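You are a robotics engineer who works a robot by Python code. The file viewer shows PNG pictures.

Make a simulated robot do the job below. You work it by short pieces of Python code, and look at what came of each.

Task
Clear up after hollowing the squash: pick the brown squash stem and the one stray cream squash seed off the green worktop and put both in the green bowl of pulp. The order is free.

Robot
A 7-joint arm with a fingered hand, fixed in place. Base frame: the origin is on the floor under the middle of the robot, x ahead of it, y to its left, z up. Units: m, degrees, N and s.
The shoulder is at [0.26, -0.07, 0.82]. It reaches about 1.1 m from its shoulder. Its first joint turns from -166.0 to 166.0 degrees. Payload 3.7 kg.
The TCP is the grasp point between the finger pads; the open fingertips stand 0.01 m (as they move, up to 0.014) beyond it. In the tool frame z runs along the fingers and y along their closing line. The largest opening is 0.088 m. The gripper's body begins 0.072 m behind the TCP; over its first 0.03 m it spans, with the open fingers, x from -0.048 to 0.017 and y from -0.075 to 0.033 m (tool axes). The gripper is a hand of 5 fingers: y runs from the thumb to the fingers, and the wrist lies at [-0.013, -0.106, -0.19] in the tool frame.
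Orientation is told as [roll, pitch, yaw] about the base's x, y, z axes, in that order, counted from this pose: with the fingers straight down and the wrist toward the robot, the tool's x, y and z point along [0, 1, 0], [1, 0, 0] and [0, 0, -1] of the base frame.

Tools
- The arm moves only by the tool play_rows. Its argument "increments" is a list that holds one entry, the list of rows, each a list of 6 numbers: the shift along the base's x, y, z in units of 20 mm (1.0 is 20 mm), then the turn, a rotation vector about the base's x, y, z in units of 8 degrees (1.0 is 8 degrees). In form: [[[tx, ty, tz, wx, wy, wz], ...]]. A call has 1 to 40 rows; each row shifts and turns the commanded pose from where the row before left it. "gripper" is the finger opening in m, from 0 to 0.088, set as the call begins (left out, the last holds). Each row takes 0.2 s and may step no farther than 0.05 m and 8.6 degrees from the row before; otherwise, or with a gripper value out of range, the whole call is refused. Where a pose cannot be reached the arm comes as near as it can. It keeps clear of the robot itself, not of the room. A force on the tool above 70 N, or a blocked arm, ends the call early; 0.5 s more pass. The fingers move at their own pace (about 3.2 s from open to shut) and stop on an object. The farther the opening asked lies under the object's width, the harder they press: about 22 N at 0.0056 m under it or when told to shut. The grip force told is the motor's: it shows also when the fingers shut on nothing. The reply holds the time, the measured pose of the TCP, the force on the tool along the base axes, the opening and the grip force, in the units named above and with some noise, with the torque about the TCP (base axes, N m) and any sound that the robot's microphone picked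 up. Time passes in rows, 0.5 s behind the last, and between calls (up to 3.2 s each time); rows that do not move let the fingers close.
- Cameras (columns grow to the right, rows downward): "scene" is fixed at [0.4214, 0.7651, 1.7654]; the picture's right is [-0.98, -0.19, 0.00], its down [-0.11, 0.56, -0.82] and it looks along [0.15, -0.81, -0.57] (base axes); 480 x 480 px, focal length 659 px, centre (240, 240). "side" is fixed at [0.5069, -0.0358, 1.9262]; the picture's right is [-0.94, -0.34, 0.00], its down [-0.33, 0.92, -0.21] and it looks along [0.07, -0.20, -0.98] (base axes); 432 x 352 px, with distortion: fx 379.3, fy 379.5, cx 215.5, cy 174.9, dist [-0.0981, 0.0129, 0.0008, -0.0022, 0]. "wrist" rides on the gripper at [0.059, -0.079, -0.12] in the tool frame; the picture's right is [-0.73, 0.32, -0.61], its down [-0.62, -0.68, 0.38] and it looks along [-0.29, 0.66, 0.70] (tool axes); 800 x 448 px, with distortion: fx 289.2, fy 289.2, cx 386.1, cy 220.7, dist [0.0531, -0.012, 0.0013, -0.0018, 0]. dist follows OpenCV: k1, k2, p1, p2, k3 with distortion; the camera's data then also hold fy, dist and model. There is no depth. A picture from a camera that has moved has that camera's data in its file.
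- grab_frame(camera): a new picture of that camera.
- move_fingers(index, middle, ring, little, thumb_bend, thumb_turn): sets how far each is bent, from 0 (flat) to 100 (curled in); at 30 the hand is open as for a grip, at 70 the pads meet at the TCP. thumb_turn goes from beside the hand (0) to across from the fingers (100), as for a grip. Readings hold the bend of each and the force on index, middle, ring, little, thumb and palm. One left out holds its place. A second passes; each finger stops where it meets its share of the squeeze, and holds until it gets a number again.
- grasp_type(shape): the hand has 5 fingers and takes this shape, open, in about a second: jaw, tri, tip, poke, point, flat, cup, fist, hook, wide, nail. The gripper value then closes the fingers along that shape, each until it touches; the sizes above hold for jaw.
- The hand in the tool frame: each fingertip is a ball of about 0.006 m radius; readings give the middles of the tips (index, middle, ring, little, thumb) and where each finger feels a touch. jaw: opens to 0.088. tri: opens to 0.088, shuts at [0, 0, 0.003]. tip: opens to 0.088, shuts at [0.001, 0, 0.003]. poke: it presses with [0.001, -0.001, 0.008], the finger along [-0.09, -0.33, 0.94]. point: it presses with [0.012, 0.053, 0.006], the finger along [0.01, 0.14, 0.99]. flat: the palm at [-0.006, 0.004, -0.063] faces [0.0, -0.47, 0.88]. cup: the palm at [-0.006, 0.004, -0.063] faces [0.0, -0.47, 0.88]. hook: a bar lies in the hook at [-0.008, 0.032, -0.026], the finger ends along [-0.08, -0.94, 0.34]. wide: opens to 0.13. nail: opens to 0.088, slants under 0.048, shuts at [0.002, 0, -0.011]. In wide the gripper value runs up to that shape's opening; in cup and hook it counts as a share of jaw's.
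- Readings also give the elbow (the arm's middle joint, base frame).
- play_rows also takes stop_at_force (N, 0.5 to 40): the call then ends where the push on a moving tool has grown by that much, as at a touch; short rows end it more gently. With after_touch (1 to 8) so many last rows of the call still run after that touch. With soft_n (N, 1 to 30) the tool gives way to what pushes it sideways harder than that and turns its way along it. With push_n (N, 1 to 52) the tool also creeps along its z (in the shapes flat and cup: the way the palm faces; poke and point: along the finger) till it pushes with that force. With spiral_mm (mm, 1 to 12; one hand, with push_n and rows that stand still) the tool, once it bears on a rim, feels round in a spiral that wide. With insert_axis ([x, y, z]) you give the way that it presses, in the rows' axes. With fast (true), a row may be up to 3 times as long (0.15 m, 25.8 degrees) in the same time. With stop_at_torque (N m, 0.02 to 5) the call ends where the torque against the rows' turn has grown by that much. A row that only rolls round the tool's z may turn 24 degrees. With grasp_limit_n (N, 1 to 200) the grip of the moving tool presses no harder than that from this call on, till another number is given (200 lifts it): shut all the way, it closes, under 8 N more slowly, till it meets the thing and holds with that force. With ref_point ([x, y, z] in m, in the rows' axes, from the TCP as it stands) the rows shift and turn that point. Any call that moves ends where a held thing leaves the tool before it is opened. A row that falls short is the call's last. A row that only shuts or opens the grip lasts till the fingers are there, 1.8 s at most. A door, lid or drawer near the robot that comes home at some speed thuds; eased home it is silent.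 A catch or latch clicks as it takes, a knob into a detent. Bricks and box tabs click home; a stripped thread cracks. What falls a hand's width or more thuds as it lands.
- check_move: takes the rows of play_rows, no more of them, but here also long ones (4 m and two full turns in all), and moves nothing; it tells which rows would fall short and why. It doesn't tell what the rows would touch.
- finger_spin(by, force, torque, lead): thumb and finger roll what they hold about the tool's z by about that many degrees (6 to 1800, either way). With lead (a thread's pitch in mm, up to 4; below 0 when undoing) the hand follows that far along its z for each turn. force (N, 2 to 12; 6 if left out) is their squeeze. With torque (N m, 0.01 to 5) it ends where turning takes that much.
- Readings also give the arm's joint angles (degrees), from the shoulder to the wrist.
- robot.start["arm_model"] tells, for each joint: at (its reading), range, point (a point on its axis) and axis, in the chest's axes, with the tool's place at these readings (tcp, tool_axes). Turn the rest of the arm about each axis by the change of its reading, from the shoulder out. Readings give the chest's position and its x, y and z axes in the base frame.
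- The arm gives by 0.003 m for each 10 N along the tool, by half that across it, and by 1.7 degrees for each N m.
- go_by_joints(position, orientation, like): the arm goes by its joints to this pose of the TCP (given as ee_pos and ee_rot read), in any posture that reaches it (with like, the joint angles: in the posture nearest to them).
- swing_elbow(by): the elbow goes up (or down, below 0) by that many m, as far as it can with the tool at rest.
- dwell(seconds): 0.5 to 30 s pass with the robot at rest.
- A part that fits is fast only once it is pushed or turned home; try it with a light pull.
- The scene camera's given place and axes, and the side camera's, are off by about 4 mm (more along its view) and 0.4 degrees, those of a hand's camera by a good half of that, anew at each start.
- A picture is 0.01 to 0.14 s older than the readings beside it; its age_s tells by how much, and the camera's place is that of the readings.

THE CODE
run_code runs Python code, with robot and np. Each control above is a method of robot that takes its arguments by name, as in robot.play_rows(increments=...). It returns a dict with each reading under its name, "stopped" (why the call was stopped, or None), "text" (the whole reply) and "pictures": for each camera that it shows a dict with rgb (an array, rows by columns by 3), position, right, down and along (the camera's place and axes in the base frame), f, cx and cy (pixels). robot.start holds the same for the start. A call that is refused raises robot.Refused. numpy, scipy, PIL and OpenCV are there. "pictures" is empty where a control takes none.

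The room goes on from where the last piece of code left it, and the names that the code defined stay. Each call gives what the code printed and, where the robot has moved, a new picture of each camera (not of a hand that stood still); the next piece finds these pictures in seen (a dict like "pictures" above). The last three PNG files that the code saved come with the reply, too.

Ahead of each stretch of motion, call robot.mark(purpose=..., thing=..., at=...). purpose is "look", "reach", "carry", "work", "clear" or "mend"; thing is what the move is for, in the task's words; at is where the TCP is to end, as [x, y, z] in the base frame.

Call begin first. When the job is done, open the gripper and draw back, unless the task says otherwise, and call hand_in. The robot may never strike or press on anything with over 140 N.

Request:
begin()

```text
The code runs in /workdir/runs/start0.
t: 0.0
ee_pos: [0.3459, -0.4466, 1.2215]
ee_rot: [0.0, 0.0, -0.1]
ft_force: [-0.1, -0.3, 0.2]
ft_torque: [0.0, 0.03, -0.02]
width: 0.0878
finger_force: 0.1
shape: jaw
bend: [30.0, 30.0, 30.0, 30.0, 30.0, 97.0]
finger forces: [0.1, 0.0, 0.0, 0.0, 0.0, 0.0]
fingertips: [[0.0045, 0.0486, 0.0018], [-0.0096, 0.0497, 0.0026], [-0.0229, 0.0497, -0.0002], [-0.0358, 0.0471, -0.0159], [-0.0003, -0.0497, 0.0009]]
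joint angles: [-20.6, -41.3, -52.4, 84.4, -12.3, 89.5, -36.9]
elbow: [0.0015, -0.2015, 1.1856]
chest position: [0.2598, -0.0006, 0.819]
chest axes: [[1.0, -0.0002, -0.0005], [0.0002, 1.0, 0.001], [0.0005, -0.001, 1.0]]
at 0 s; pictures: scene, wrist, side
```

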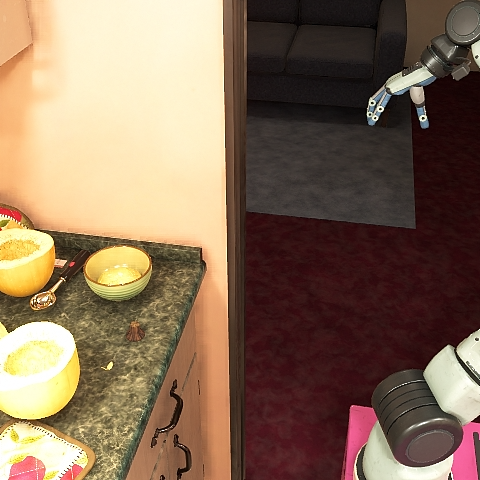

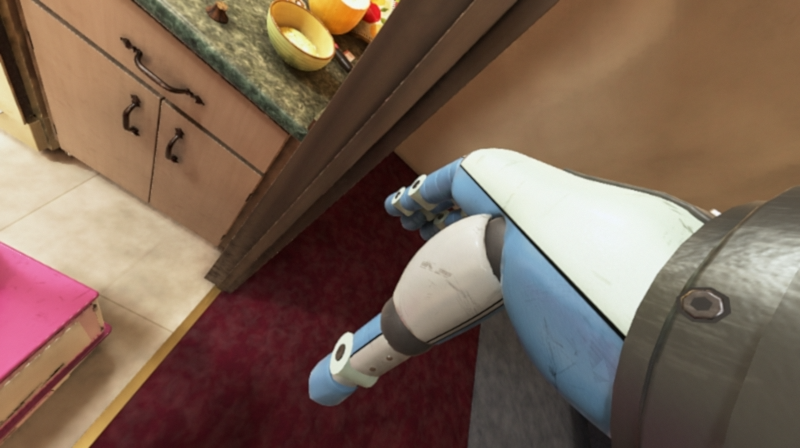

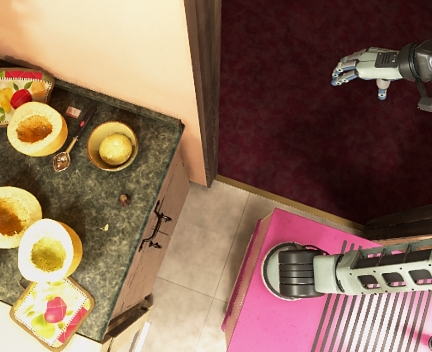

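```python
from PIL import Image
import cv2
S=robot.start
for k,v in S.items():
    if k not in('pictures',): print(k,v)
P=S['pictures']
for c in P:
    print(c,{k:v for k,v in P[c].items() if k!='rgb'})
def crop(p,box,s,name):
    im=Image.fromarray(np.asarray(p['rgb']).astype(np.uint8)).crop(box)
    im=im.resize((int(im.width*s),int(im.height*s)),Image.BICUBIC); im.save(name)
crop(P['scene'],(0,200,240,440),4,'a.png')
crop(P['side'],(0,70,220,290),4,'b.png')
crop(P['wrist'],(160,0,420,150),4,'c.png')
```

```text
stopped None
text t: 0.0
ee_pos: [0.3459, -0.4466, 1.2215]
ee_rot: [0.0, 0.0, -0.1]
ft_force: [-0.1, -0.3, 0.2]
ft_torque: [0.0, 0.03, -0.02]
width: 0.0878
finger_force: 0.1
shape: jaw
bend: [30.0, 30.0, 30.0, 30.0, 30.0, 97.0]
finger forces: [0.1, 0.0, 0.0, 0.0, 0.0, 0.0]
fingertips: [[0.0045, 0.0486, 0.0018], [-0.0096, 0.0497, 0.0026], [-0.0229, 0.0497, -0.0002], [-0.0358, 0.0471, -0.0159], [-0.0003, -0.0497, 0.0009]]
joint angles: [-20.6, -41.3, -52.4, 84.4, -12.3, 89.5, -36.9]
elbow: [0.0015, -0.2015, 1.1856]
chest position: [0.2598, -0.0006, 0.819]
chest axes: [[1.0, -0.0002, -0.0005], [0.0002, 1.0, 0.001], [0.0005, -0.001, 1.0]]
t 0.0
ee_pos [0.3459, -0.4466, 1.2215]
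ee_rot [0.0, 0.0, -0.1]
ft_force [-0.1, -0.3, 0.2]
ft_torque [0.0, 0.03, -0.02]
width 0.0878
finger_force 0.1
shape jaw
bend [30.0, 30.0, 30.0, 30.0, 30.0, 97.0]
finger forces [0.1, 0.0, 0.0, 0.0, 0.0, 0.0]
fingertips [[0.0045, 0.0486, 0.0018], [-0.0096, 0.0497, 0.0026], [-0.0229, 0.0497, -0.0002], [-0.0358, 0.0471, -0.0159], [-0.0003, -0.0497, 0.0009]]
joint angles [-20.6, -41.3, -52.4, 84.4, -12.3, 89.5, -36.9]
elbow [0.0015, -0.2015, 1.1856]
chest position [0.2598, -0.0006, 0.819]
chest axes [[1.0, -0.0002, -0.0005], [0.0002, 1.0, 0.001], [0.0005, -0.001, 1.0]]
arm_model {'at': [-20.6, -41.35, -52.42, 84.36, -12.25, 89.49, -36.89], 'range': [[-164.0, 164.0], [-84.0, 118.0], [-147.0, 147.0], [2.0, 147.0], [-164.0, 164.0], [-115.0, 115.0], [-172.0, 172.0]], 'point': [[-0.0003, -0.0694, -0.1595], [-0.0004, -0.0692, 0.0005], [-0.0869, -0.1016, 0.1056], [-0.2593, -0.2016, 0.3675], [-0.2029, -0.2883, 0.4601], [-0.022, -0.4571, 0.5939], [0.0201, -0.4572, 0.538]], 'axis': [[0.0005, -0.001, -1.0], [-0.3519, 0.936, -0.0011], [-0.6187, -0.2317, 0.7507], [0.342, 0.7808, 0.5229], [0.6431, -0.6002, 0.4756], [0.4797, 0.7998, 0.3609], [0.6027, -0.0014, -0.798]], 'slides': [False, False, False, False, False, False, False], 'tcp': [0.0841, -0.4448, 0.4041], 'tool_axes': [[0.0008, 1.0, -0.0011], [1.0, -0.0008, 0.0011], [0.0011, -0.0011, -1.0]]}
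scene {'position': array([0.4214, 0.7651, 1.7654]), 'right': array([-0.9824, -0.1866,  0.    ]), 'down': array([-0.1069,  0.5627, -0.8197]), 'along': array([ 0.153 , -0.8053, -0.5728]), 'f': 659.4, 'cx': 240.0, 'cy': 240.0, 'age_s': 0.046}
wrist {'position': array([ 0.266 , -0.3879,  1.3424]), 'right': array([ 0.3212, -0.7272,  0.6067]), 'down': array([-0.6827, -0.6217, -0.3839]), 'along': array([ 0.6563, -0.2909, -0.6962]), 'f': 289.2, 'cx': 386.1, 'cy': 220.7, 'fy': 289.2, 'dist': array([ 0.0531, -0.012 ,  0.0013, -0.0018,  0.    ]), 'model': 'radial', 'age_s': 0.049}
side {'position': array([ 0.5069, -0.0358,  1.9262]), 'right': array([-0.9406, -0.3395,  0.    ]), 'down': array([-0.3321,  0.9201, -0.2077]), 'along': array([ 0.0705, -0.1953, -0.9782]), 'f': 379.3, 'cx': 215.5, 'cy': 174.9, 'fy': 379.5, 'dist': array([-0.0981,  0.0129,  0.0008, -0.0022,  0.    ]), 'model': 'radial', 'age_s': 0.049}
at 0 s; pictures: a.png, b.png, c.png
```

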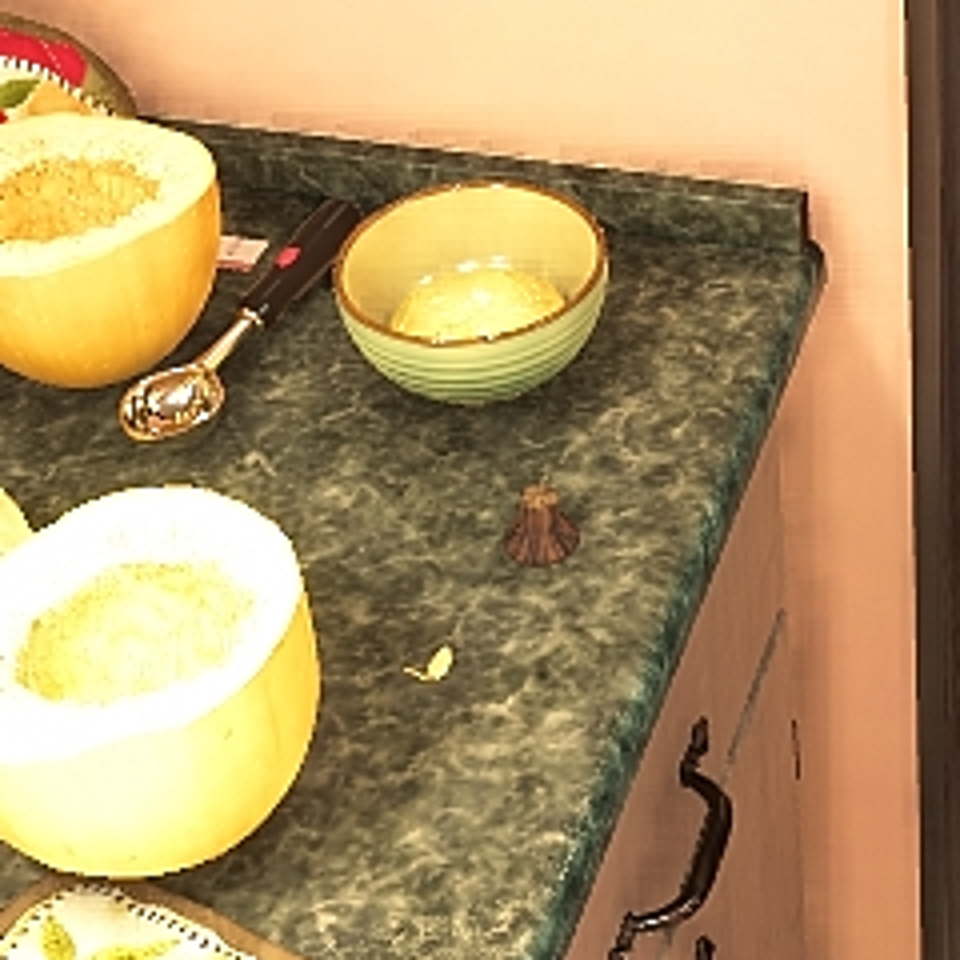

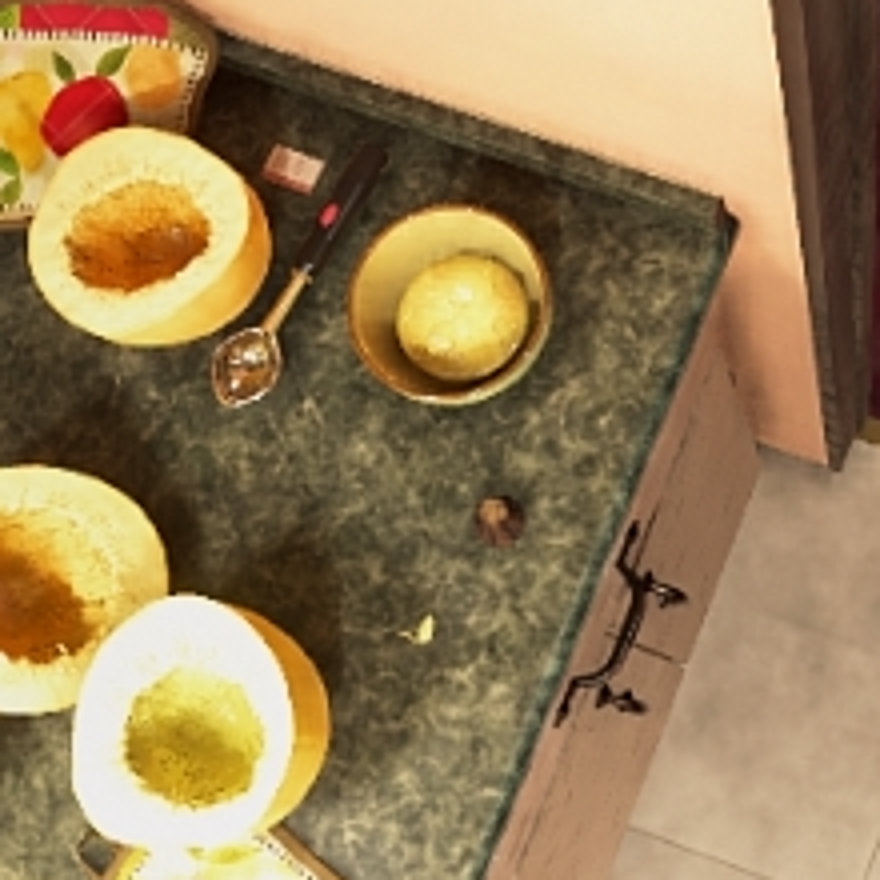

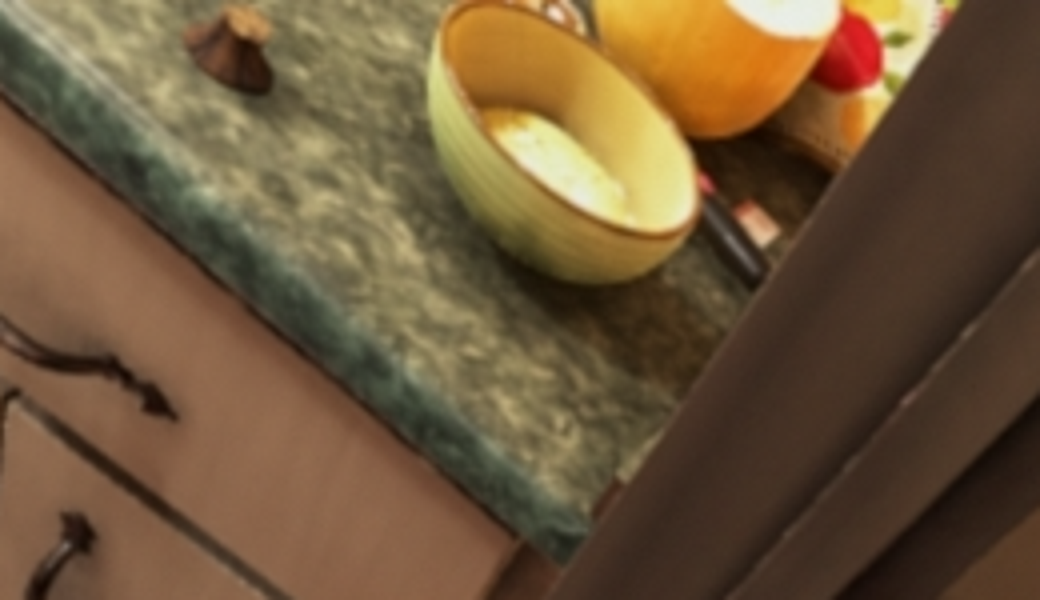

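```python
def Kd(p):
    K=np.array([[p['f'],0,p['cx']],[0,p.get('fy',p['f']),p['cy']],[0,0,1.]]); d=np.array(p.get('dist',np.zeros(5)),float); return K,d
def ray(p,uv):
    K,d=Kd(p); n=cv2.undistortPoints(np.array([[uv]],float),K,d)[0,0]
    v=np.array(p['right'])*n[0]+np.array(p['down'])*n[1]+np.array(p['along']); return np.array(p['position']),v/np.linalg.norm(v)
def proj(p,X):
    X=np.atleast_2d(X).astype(float); K,d=Kd(p); R=np.array([p['right'],p['down'],p['along']])
    Y=(X-np.array(p['position']))@R.T
    return cv2.projectPoints(Y,np.zeros(3),np.zeros(3),K,d)[0][:,0]
def tri(obs):
    A=np.zeros((3,3));b=np.zeros(3);rs=[ray(p,uv) for p,uv in obs]
    for o,v in rs:
        M=np.eye(3)-np.outer(v,v);A+=M;b+=M@o
    X=np.linalg.solve(A,b)
    return X.round(4),[round(float(np.linalg.norm(np.cross(X-o,v))),4) for o,v in rs]
def onz(p,uv,z):
    o,v=ray(p,uv); return (o+v*(z-o[2])/v[2]).round(4)
sc=lambda x,y:(P['scene'],(x/4-.5,200+y/4-.5))
sd=lambda x,y:(P['side'],(x/4-.5,70+y/4-.5))
wr=lambda x,y:(P['wrist'],(160+x/4-.5,y/4-.5))
print('stem top',tri([sc(540,494),sd(493,509),wr(249,22)]))
print('stem top',tri([sc(540,494),sd(493,509)]))
print('stem base',tri([sc(541,540),sd(500,522),wr(229,60)]))
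print('seed',tri([sc(440,663),sd(425,630)]))
print('seed tail',tri([sc(407,668),sd(402,633)]))
print('bowl rim c',tri([sc(471,263),sd(449,303),wr(568,116)]))
print('pulp top',tri([sc(480,292),sd(460,305)]))
print('corner',tri([sc(822,250),sd(738,220)]))
print('splash corner',tri([sc(805,192),sd(722,199)]))
print('red dot',tri([sc(288,257),sd(329,215)]))
print('scoop',tri([sc(173,402),sd(246,366)]))
crop(P['scene'],(85,305,165,385),12,'a.png')
crop(P['side'],(85,180,145,240),14,'b.png')
crop(P['wrist'],(195,0,245,35),16,'c.png')
```

```text
stem top (array([ 0.7847, -0.0932,  0.9425]), [0.0019, 0.0028, 0.0013])
stem top (array([ 0.7856, -0.0945,  0.941 ]), [0.0022, 0.0022])
stem base (array([ 0.7845, -0.0882,  0.9185]), [0.0016, 0.002, 0.0008])
seed (array([ 0.8042, -0.005 ,  0.9175]), [0.002, 0.002])
seed tail (array([0.8171, 0.002 , 0.9192]), [0.0023, 0.0023])
bowl rim c (array([ 0.8522, -0.2042,  0.9839]), [0.0014, 0.0036, 0.0027])
pulp top (array([ 0.8541, -0.2124,  0.9596]), [0.0024, 0.0024])
corner (array([ 0.7119, -0.3466,  0.9064]), [0.002, 0.002])
splash corner (array([ 0.7198, -0.3453,  0.945 ]), [0.002, 0.002])
red dot (array([ 0.9724, -0.2446,  0.9413]), [0.003, 0.003])
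scoop (array([ 0.9831, -0.1272,  0.939 ]), [0.0031, 0.0031])
at 0 s; pictures: a.png, b.png, c.png
```

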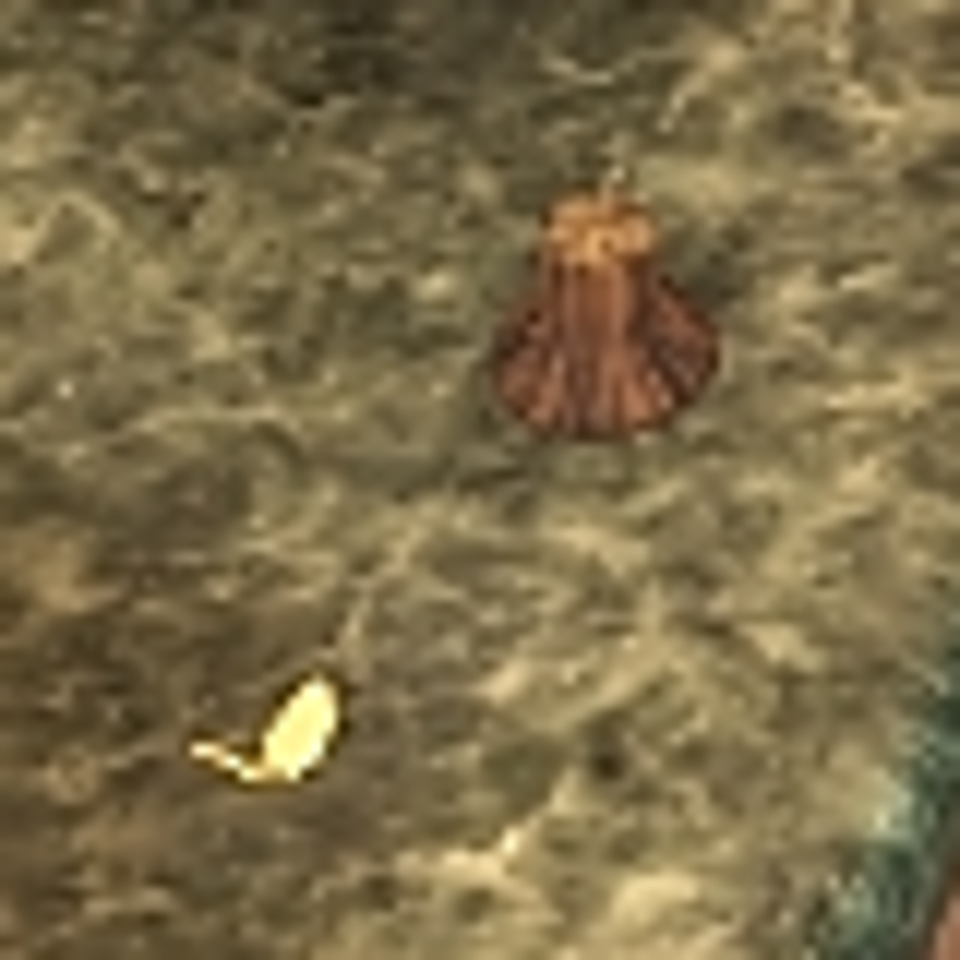

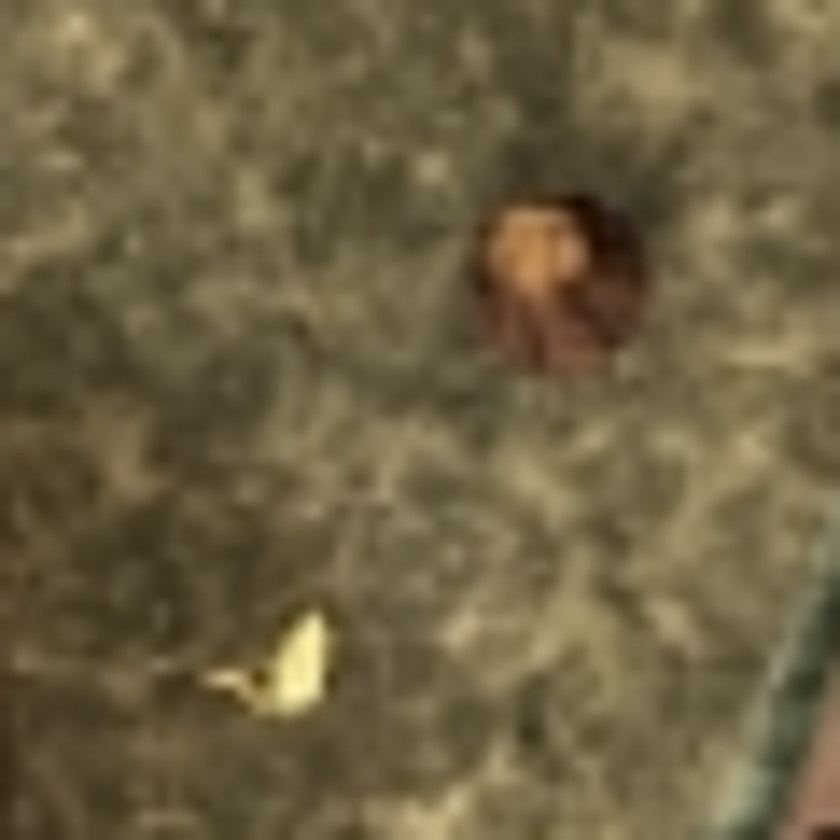

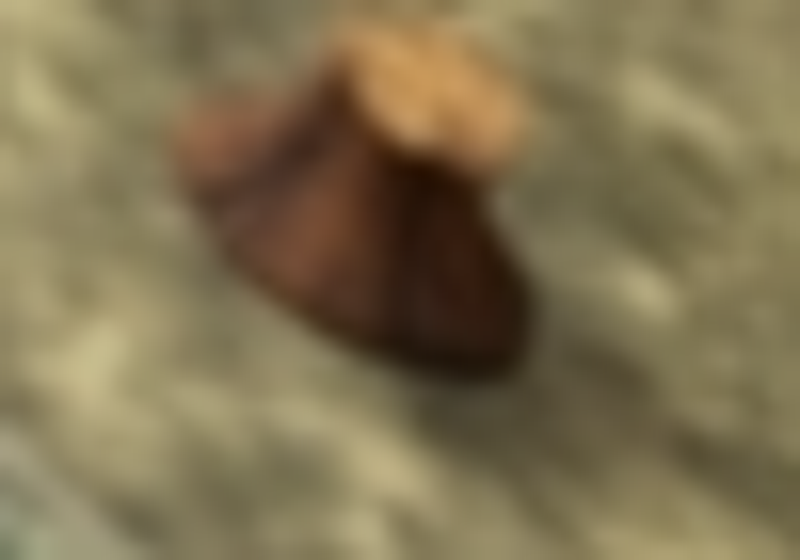

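```python
sc2=lambda x,y:(P['scene'],(85+x/12-.5,305+y/12-.5))
sd2=lambda x,y:(P['side'],(85+x/14-.5,180+y/14-.5))
for n,a,b in [('tip',(325,676),(318,610)),('butt',(280,780),(285,715)),('ctr',(302,727),(300,665)),('tail',(192,748),(208,680)),('L',(272,715),(276,660)),('R',(330,742),(326,673))]:
    print(n,onz(*sc2(*a),0.917),onz(*sd2(*b),0.917),tri([sc2(*a),sd2(*b)]))
print('stem base L,R',onz(*sc2(492,375),.917),onz(*sc2(720,355),.917),'top',onz(*sc2(545,232),.942),onz(*sc2(655,232),.942))
# bowl rim
for q in [(348,305),(450,205),(551,305),(450,402)]: print('rim',onz(*sd(*q),0.983))
print('squash1 top',tri([sc(135,625),sd(185,725)]))
for q in [(185,595),(293,720),(75,730),(180,850),(260,640)]: print('sq1 top',onz(*sd(*q),1.02))
for q in [(330,720),(290,630)]: print('sq1 mid',onz(*sd(*q),0.97))
# wall
def ony(p,uv,y):
    o,v=ray(p,uv); return (o+v*(y-o[1])/v[1]).round(3)
print('frame',ony(P['scene'],(224,20),-0.35),ony(P['scene'],(230,400),-0.35),ony(P['scene'],(236,20),-0.35),'cab',ony(P['scene'],(30,40),-0.35))
for uv in [(208,187),(217,176),(365,227),(370,240),(430,212)]: print('floor',uv,onz(P['side'],uv,0))
def rect(p,z,x0=.6,x1=1.1,y0=-.4,y1=.25,s=1400):
    xs=np.arange(x1,x0,-1/s);ys=np.arange(y1,y0,-1/s)
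    X,Y=np.meshgrid(xs,ys,indexing='ij'); uv=proj(p,np.c_[X.ravel(),Y.ravel(),np.full(X.size,z)]).reshape(*X.shape,2).astype(np.float32)
    return cv2.remap(np.asarray(p['rgb']).astype(np.uint8),uv[...,0],uv[...,1],cv2.INTER_CUBIC)
Image.fromarray(rect(P['side'],.915)).save('a.png');Image.fromarray(rect(P['scene'],.915)).save('b.png')
crop(P['scene'],(340,0,480,140),6,'c.png')
```

```text
tip [ 0.8024 -0.0162  0.917 ] [ 0.8068 -0.0157  0.917 ] (array([ 0.8045, -0.016 ,  0.9175]), [0.0021, 0.0021])
butt [0.8017 0.005  0.917 ] [0.805  0.0049 0.917 ] (array([0.8035, 0.0046, 0.9167]), [0.0015, 0.0015])
ctr [ 0.8022 -0.0057  0.917 ] [ 0.806  -0.0049  0.917 ] (array([ 0.8038, -0.0052,  0.9178]), [0.0018, 0.0018])
tail [0.8166 0.0013 0.917 ] [0.8215 0.0039 0.917 ] (array([0.8181, 0.0034, 0.9196]), [0.0025, 0.0025])
L [ 0.8074 -0.0072  0.917 ] [ 0.8107 -0.0041  0.917 ] (array([ 0.8079, -0.0045,  0.9201]), [0.0018, 0.0018])
R [ 0.7971 -0.0036  0.917 ] [ 0.8007 -0.0052  0.917 ] (array([ 0.7996, -0.0054,  0.9152]), [0.0016, 0.0016])
stem base L,R [ 0.7992 -0.0825  0.917 ] [ 0.7658 -0.0934  0.917 ] top [ 0.7904 -0.0894  0.942 ] [ 0.7738 -0.0926  0.942 ]
rim [ 0.9181 -0.1831  0.983 ]
rim [ 0.8818 -0.269   0.983 ]
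rim [ 0.792  -0.2279  0.983 ]
rim [ 0.8288 -0.1462  0.983 ]
squash1 top (array([0.8843, 0.0936, 1.0238]), [0.0046, 0.0046])
sq1 top [0.9232 0.0242 1.02  ]
sq1 top [0.83   0.0691 1.02  ]
sq1 top [0.9538 0.1223 1.02  ]
sq1 top [0.8638 0.163  1.02  ]
sq1 top [0.8681 0.0327 1.02  ]
sq1 mid [0.8256 0.0665 0.97  ]
sq1 mid [0.8723 0.0239 0.97  ]
frame [ 0.661 -0.35   1.428] [ 0.659 -0.35   0.473] [ 0.64  -0.35   1.429] cab [ 1.028 -0.35   1.371]
floor (208, 187) [ 0.6605 -0.3473  0.    ]
floor (217, 176) [ 0.6364 -0.4175 -0.    ]
floor (365, 227) [-0.1704 -0.4244  0.    ]
floor (370, 240) [-0.2135 -0.3693  0.    ]
floor (430, 212) [-0.4867 -0.6173  0.    ]
at 0 s; pictures: a.png, b.png, c.png
```

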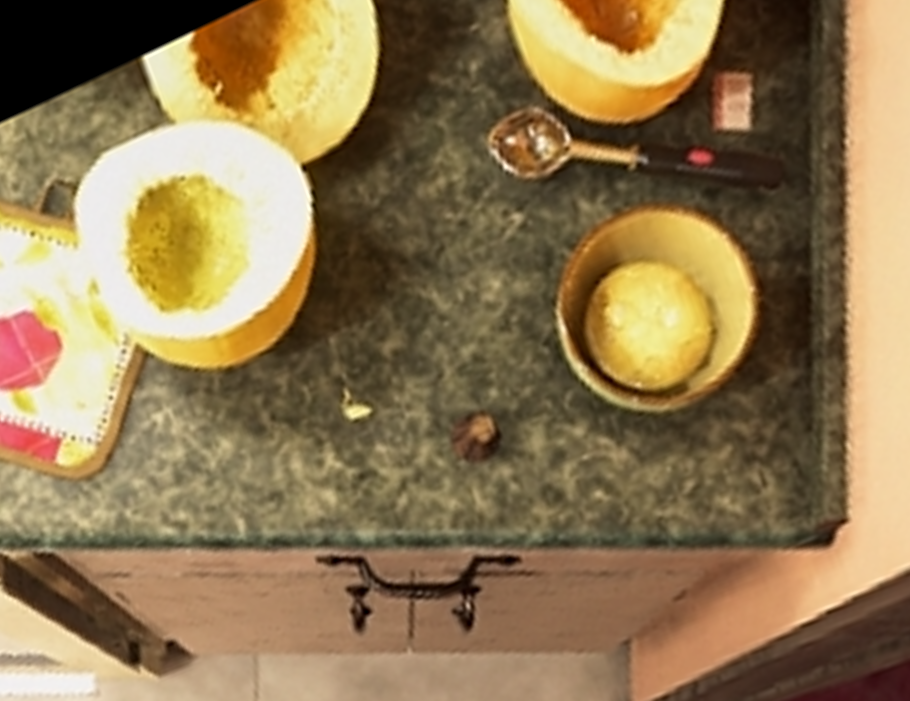

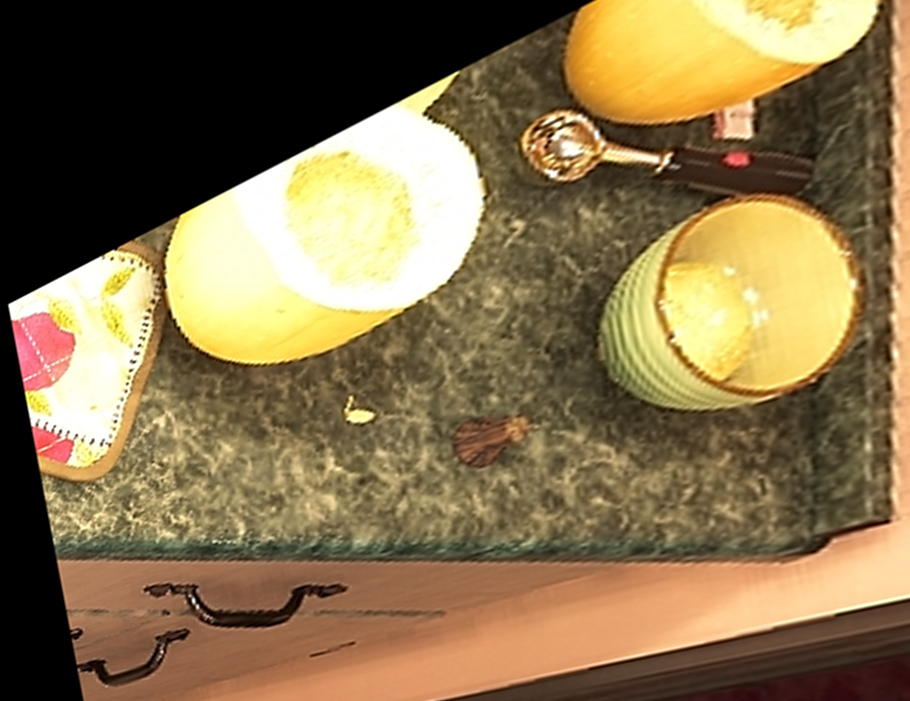

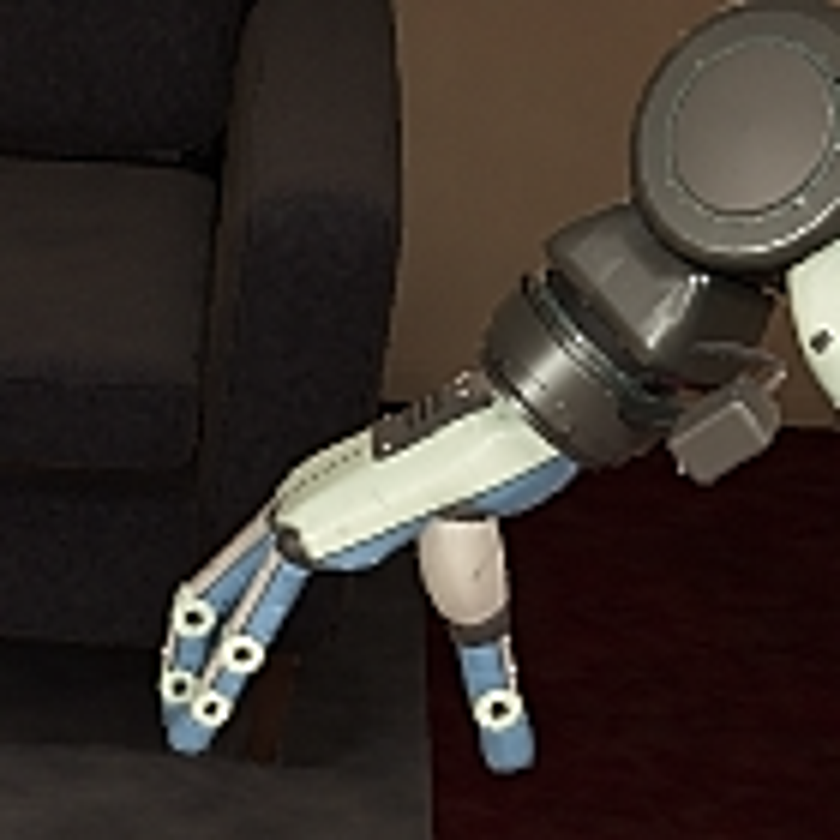

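```python
from math import comb
def bez(pts,n=400):
    pts=np.array(pts,float);t=np.linspace(0,1,n)[:,None];k=len(pts)-1
    return sum(comb(k,i)*t**i*(1-t)**(k-i)*pts[i] for i in range(k+1))
def rows_for(curve,n,rot=(0,0,0)):
    curve=np.array(curve,float)
    s=np.r_[0,np.cumsum(np.linalg.norm(np.diff(curve,axis=0),axis=1))]
    t=np.linspace(0,1,n+1);u=0.5-0.5*np.cos(np.pi*t)
    Q=np.c_[[np.interp(u*s[-1],s,curve[:,i]) for i in range(3)]].T
    return np.c_[np.diff(Q,axis=0)/0.02,np.diff(u)[:,None]*np.array(rot)/8].round(4).tolist()
def show(r):
    print(r['text'])
p0=np.array(S['ee_pos']); tgt=np.array([0.785,-0.090,0.985])
rows=rows_for(bez([p0,[0.47,-0.22,1.21],[0.785,-0.09,1.17],tgt]),24,(0,0,0.1))
print(np.abs(np.linalg.norm(np.array(rows)[:,:3],axis=1)).max()*0.02)
ck=robot.check_move(increments=[rows]);print(ck['text'])
```

```text
0.04382442232363138
every row is in reach
fingertips at the last pose, as now bent (base frame): [[0.833, -0.084, 0.985], [0.834, -0.098, 0.984], [0.834, -0.112, 0.987], [0.832, -0.125, 1.003], [0.734, -0.09, 0.986]]
at 0 s; pictures: scene, wrist, side
```

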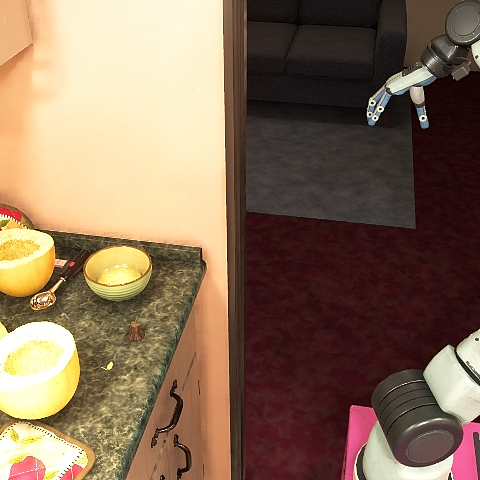

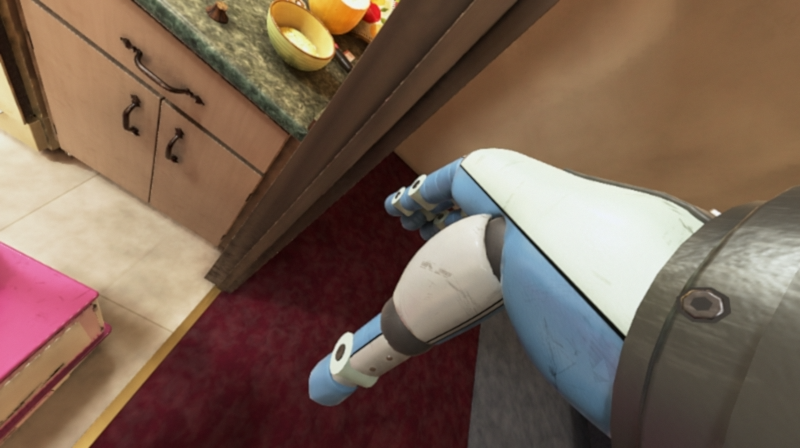

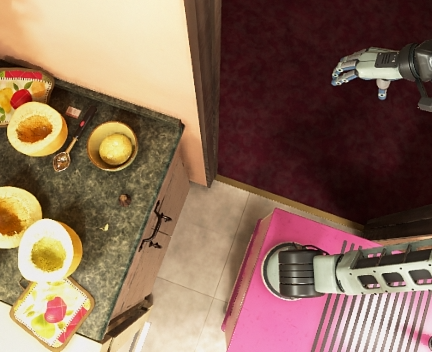

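```python
robot.mark(purpose="reach",thing="brown squash stem",at=[0.785,-0.090,0.934])
r=robot.play_rows(increments=[rows],gripper=0.044);show(r)
```

```text
t: 5.8
ee_pos: [0.7845, -0.0893, 0.9858]
ee_rot: [0.1, 0.0, -0.1]
ft_force: [0.0, 0.5, 0.3]
ft_torque: [-0.04, 0.01, 0.02]
width: 0.0438
finger_force: 0.0
shape: jaw
bend: [51.0, 50.0, 50.0, 50.0, 50.0, 100.0]
finger forces: [0.1, 0.1, 0.1, 0.0, 0.1, 0.0]
fingertips: [[0.0052, 0.0272, 0.0025], [-0.0088, 0.0279, 0.0028], [-0.0231, 0.0287, 0.0008], [-0.0363, 0.0292, -0.0099], [-0.0003, -0.0285, 0.0018]]
joint angles: [-15.1, -3.1, -18.6, 114.2, 2.5, 31.8, -5.4]
elbow: [0.2767, -0.0797, 1.2864]
joints allow a turn about the tool's z of: [190.0, -170.0]
chest position: [0.261, -0.0013, 0.82]
chest axes: [[1.0, 0.0, -0.0009], [0.0, 1.0, 0.0004], [0.0009, -0.0004, 1.0]]
at 6 s; pictures: scene, wrist, side
```

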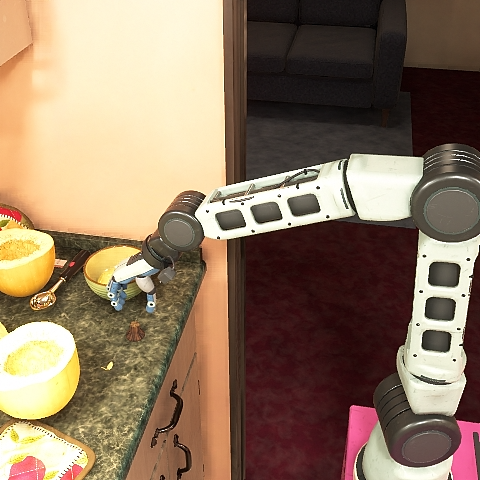

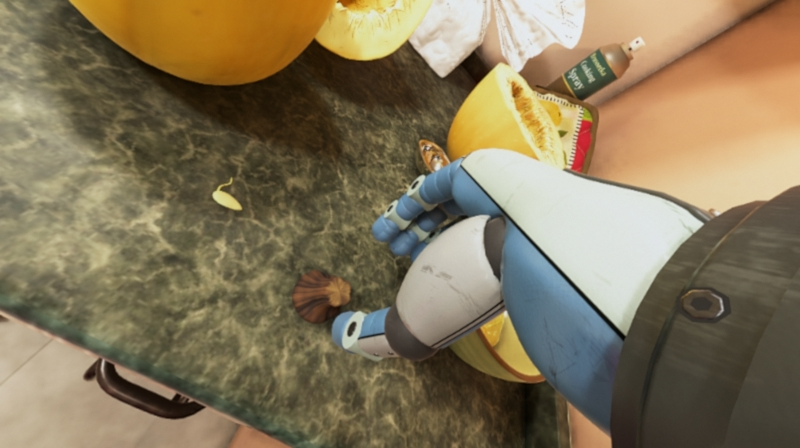

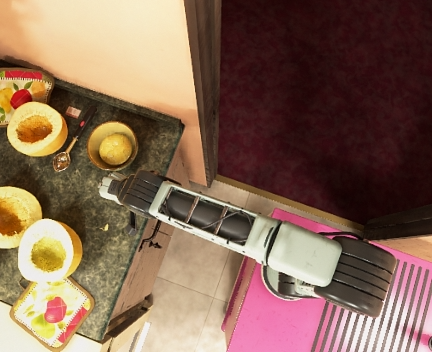

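```python
from scipy.spatial.transform import Rotation as Rot
from PIL import ImageDraw
P1=dict(seen); r1=r
R0=np.array([[0,1,0],[1,0,0],[0,0,-1.]]).T
def Rt(r): return Rot.from_euler('xyz',r['ee_rot'],degrees=True).as_matrix()@R0
def tips(r): return np.array(r['ee_pos'])+np.array(r['fingertips'])@Rt(r).T
def cropm(p,box,s,name,pts=None,rad=None):
    im=Image.fromarray(np.asarray(p['rgb']).astype(np.uint8)).crop(box)
    im=im.resize((int(im.width*s),int(im.height*s)),Image.BICUBIC);d=ImageDraw.Draw(im)
    if pts is not None:
        for X,uv in zip(pts,proj(p,pts)):
            x,y=(uv[0]+.5-box[0])*s,(uv[1]+.5-box[1])*s
            d.ellipse([x-2,y-2,x+2,y+2],fill='red')
            if rad:
                q=rad*p['f']/((X-p['position'])@p['along'])*s; d.ellipse([x-q,y-q,x+q,y+q],outline='red')
    im.save(name)
print({k:v for k,v in P1['wrist'].items() if k!='rgb'})
cropm(P1['wrist'],(280,200,440,360),6,'a.png',tips(r),0.006)
cropm(P1['wrist'],(195,165,260,225),14,'b.png')
cropm(P1['scene'],(95,275,175,355),12,'c.png',tips(r),0.006)
```

```text
{'position': array([ 0.7062, -0.0303,  1.1052]), 'right': array([ 0.3214, -0.726 ,  0.6079]), 'down': array([-0.6823, -0.6227, -0.383 ]), 'along': array([ 0.6566, -0.2917, -0.6956]), 'f': 289.2, 'cx': 386.1, 'cy': 220.7, 'fy': 289.2, 'dist': array([ 0.0531, -0.012 ,  0.0013, -0.0018,  0.    ]), 'model': 'radial', 'age_s': 0.044}
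at 6 s; pictures: a.png, b.png, c.png
```

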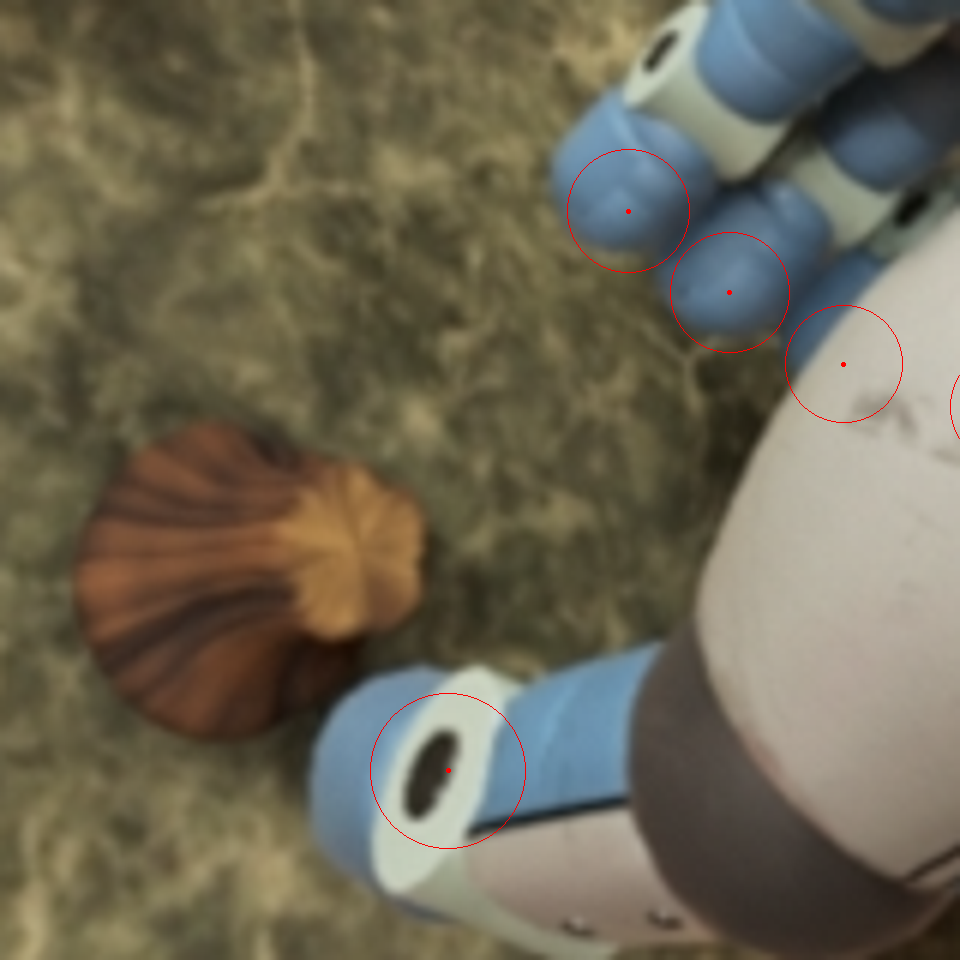

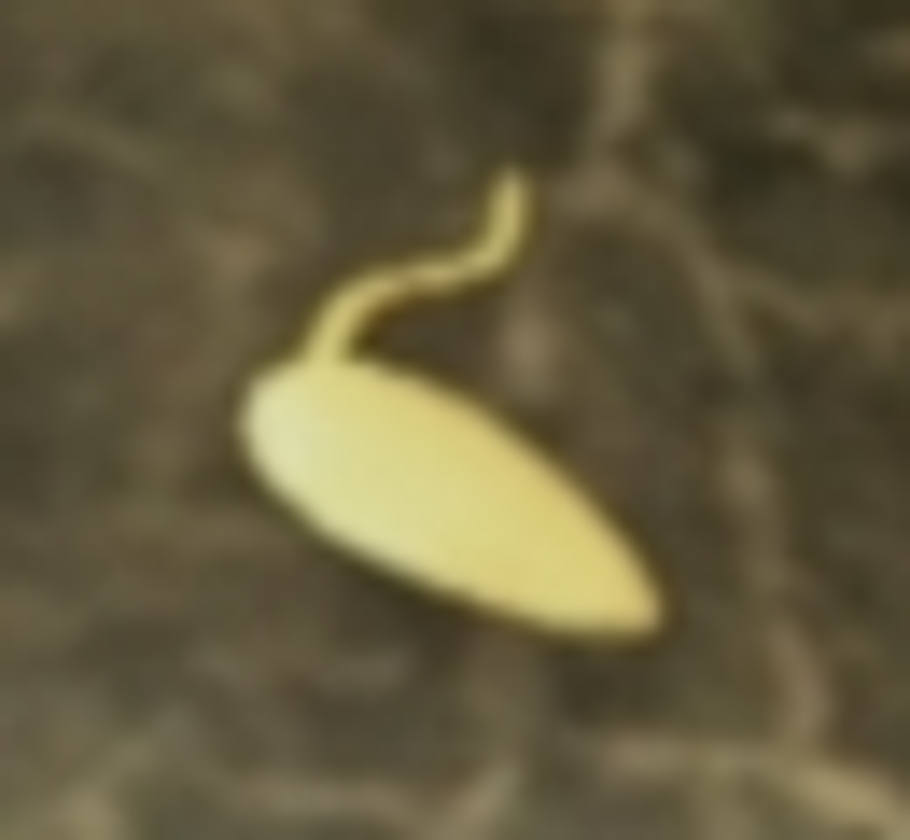

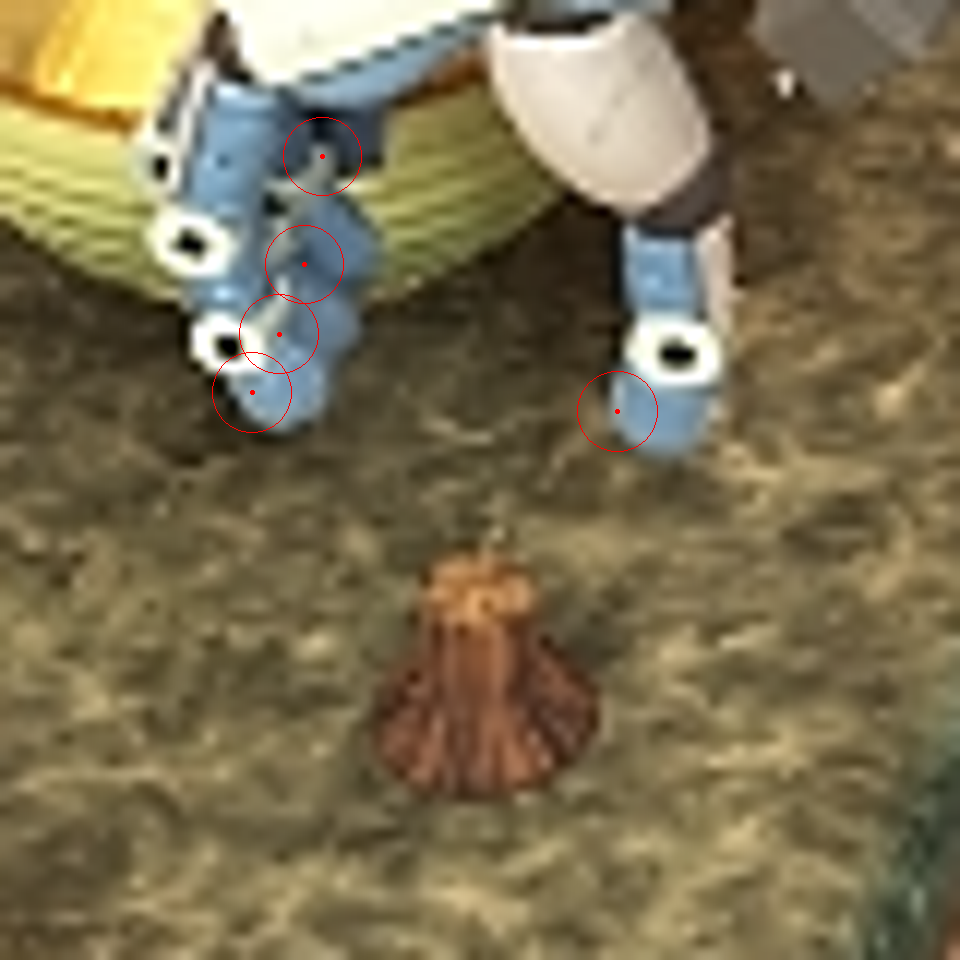

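```python
wa=lambda x,y:(P1['wrist'],(280+x/6-.5,200+y/6-.5))
wb=lambda x,y:(P1['wrist'],(195+x/14-.5,165+y/14-.5))
w0=lambda x,y:(P['wrist'],(195+x/16-.5,y/16-.5))
print('top ww',tri([wa(352,550),w0(435,98)]))
print('top all',tri([wa(352,550),w0(435,98),sd2(537,248),sc2(600-35,232)]))
print('top w+side+scene',tri([wa(352,550),sd2(537,248),sc2(600-35,232)]))
for z in(.938,.942,.946):print(onz(*wa(352,550),z))
B=np.array([onz(*wa(*q),.917) for q in [(210,422),(130,463),(78,570),(100,672),(160,725),(225,742),(300,710)]]);print(B)
A=np.c_[2*B[:,:2],np.ones(len(B))];c=np.linalg.lstsq(A,(B[:,:2]**2).sum(1),rcond=None)[0];print(c[:2],np.sqrt(c[2]+c[0]**2+c[1]**2))
print(np.array([onz(*wa(*q),.942) for q in [(345,465),(415,500),(420,585),(330,640),(277,535)]]))
for n,w,a,b in [('tip',(660,622),(325,676),(318,610)),('butt',(250,395),(280,780),(285,715)),('ctr',(445,497),(302,727),(300,665)),('tail',(512,172),(192,748),(208,680))]:
    print(n,onz(*wb(*w),.917),tri([wb(*w),sc2(a[0]-35,a[1]),sd2(*b)]))
```

```text
top ww (array([ 0.7879, -0.0905,  0.9388]), [0.0005, 0.0005])
top all (array([ 0.7876, -0.0916,  0.9396]), [0.0011, 0.0013, 0.0017, 0.0009])
top w+side+scene (array([ 0.7882, -0.0922,  0.939 ]), [0.0015, 0.0012, 0.0007])
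[ 0.7887 -0.0911  0.938 ]
[ 0.7867 -0.0896  0.942 ]
[ 0.7848 -0.0882  0.946 ]
[[ 0.8019 -0.0754  0.917 ]
 [ 0.7922 -0.07    0.917 ]
 [ 0.779  -0.0716  0.917 ]
 [ 0.7713 -0.0795  0.917 ]
 [ 0.7701 -0.0883  0.917 ]
 [ 0.7723 -0.0957  0.917 ]
 [ 0.7797 -0.102   0.917 ]]
[ 0.78775401 -0.08667989] 0.017670403588765562
[[ 0.7941 -0.0845  0.942 ]
 [ 0.7957 -0.0935  0.942 ]
 [ 0.788  -0.0983  0.942 ]
 [ 0.7775 -0.092   0.942 ]
 [ 0.7833 -0.0816  0.942 ]]
tip [ 0.8073 -0.0128  0.917 ] (array([ 0.8067, -0.0143,  0.9182]), [0.0013, 0.0003, 0.0015])
butt [0.8047 0.0058 0.917 ] (array([0.8058, 0.0055, 0.9162]), [0.0008, 0.0012, 0.0008])
ctr [ 0.8062 -0.0027  0.917 ] (array([ 0.806 , -0.0038,  0.918 ]), [0.001, 0.0007, 0.0012])
tail [0.8219 0.0058 0.917 ] (array([0.8205, 0.0046, 0.9197]), [0.0008, 0.0001, 0.0008])
at 6 s; pictures: none, as the robot has not moved
```

```python
cmd=tgt.copy()
def go(pts,n,rot=(0,0,0),hold=0,**kw):
    global cmd,r
    rows=rows_for(bez([cmd]+list(pts)),n,rot)+[[0]*6]*hold
    r=robot.play_rows(increments=[rows],**kw)
    cmd=np.array(r['ee_pos']) if r['stopped'] else np.array(pts[-1],float)
    show(r);return r
robot.mark(purpose="reach",thing="brown squash stem",at=[0.7880,-0.0888,0.9325])
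go([[0.788,-0.0888,0.96],[0.7880,-0.0888,0.9325]],6,gripper=0.034)
if not r['stopped'] and np.linalg.norm(r['ft_force'])<3:
    r=robot.play_rows(increments=[[[0]*6]*2],gripper=0.0,grasp_limit_n=8);show(r)
    cropm(r['pictures']['wrist'],(300,200,460,360),6,'a.png')
    cropm(r['pictures']['scene'],(95,285,175,365),10,'b.png')
```

```text
t: 7.5
ee_pos: [0.7852, -0.088, 0.9343]
ee_rot: [0.1, 0.0, -0.1]
ft_force: [0.0, -0.2, 0.2]
ft_torque: [-0.01, 0.02, 0.02]
width: 0.0343
finger_force: 0.1
shape: jaw
bend: [55.0, 54.0, 54.0, 55.0, 55.0, 100.0]
finger forces: [0.0, 0.1, 0.1, 0.0, 0.1, 0.0]
fingertips: [[0.0057, 0.0224, 0.0035], [-0.0083, 0.0233, 0.0032], [-0.0226, 0.0246, 0.0001], [-0.0363, 0.0251, -0.0099], [-0.0002, -0.0231, 0.002]]
joint angles: [-14.8, -0.6, -18.8, 119.2, 5.5, 24.5, -8.2]
elbow: [0.2986, -0.0737, 1.2886]
joints allow a turn about the tool's z of: [0.0, 0.0]
chest position: [0.261, -0.0013, 0.82]
chest axes: [[1.0, 0.0, -0.001], [0.0, 1.0, 0.0004], [0.001, -0.0004, 1.0]]
t: 9.2
ee_pos: [0.7867, -0.088, 0.9345]
ee_rot: [0.1, 0.0, 0.0]
ft_force: [1.5, -0.4, 2.4]
mean force: [0.18, 0.09, 0.54]
ft_torque: [-0.01, 0.01, 0.03]
width: 0.0149
finger_force: 5.9
shape: jaw
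bend: [68.0, 62.0, 68.0, 68.0, 64.0, 100.0]
finger forces: [1.2, 2.9, 0.0, 0.0, 3.2, 0.1]
fingertips: [[0.0055, 0.0102, 0.0025], [-0.0099, 0.0152, 0.0024], [-0.0226, 0.008, 0.0004], [-0.0363, 0.0097, -0.0097], [0.0005, -0.0116, 0.0021]]
touch: [[0.0013, 0.0087, 0.0057], [-0.009, 0.0111, 0.005], -, -, [-0.0022, -0.0083, 0.0043]]
joint angles: [-14.8, -0.6, -18.8, 119.1, 5.4, 24.5, -8.2]
elbow: [0.2986, -0.0737, 1.2886]
joints allow a turn about the tool's z of: [0.0, 0.0]
chest position: [0.261, -0.0013, 0.82]
chest axes: [[1.0, 0.0, -0.0009], [0.0, 1.0, 0.0003], [0.0009, -0.0003, 1.0]]
Traceback (most recent call last):
  File "code8", line 13, in <module>
    cropm(r['pictures']['wrist'],(300,200,460,360),6,'a.png')
          ~~~~~~~~~~~~~^^^^^^^^^
KeyError: 'wrist'
at 9 s; pictures: scene, wrist, side
```

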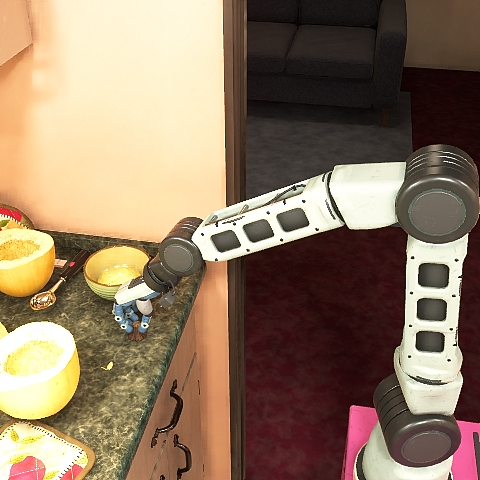

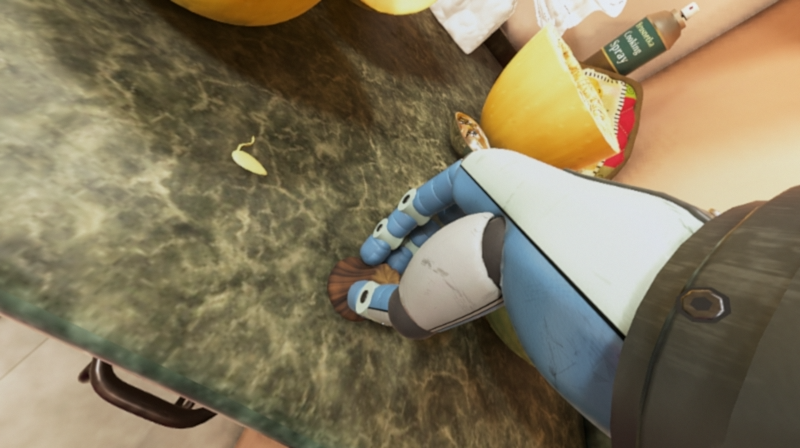

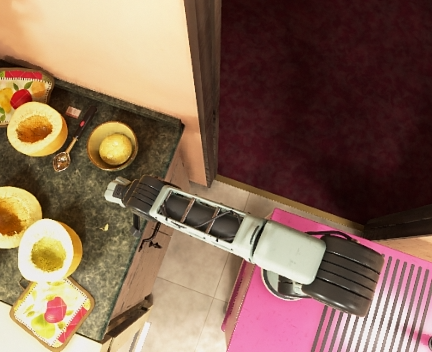

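```python
P2=dict(seen); r2=r
cropm(P2['wrist'],(220,125,285,185),14,'a.png')
cropm(P['scene'],(78,235,158,305),12,'b.png')
cropm(P['side'],(80,114,146,180),14,'c.png')
```

```text
at 9 s; pictures: a.png, b.png, c.png
```

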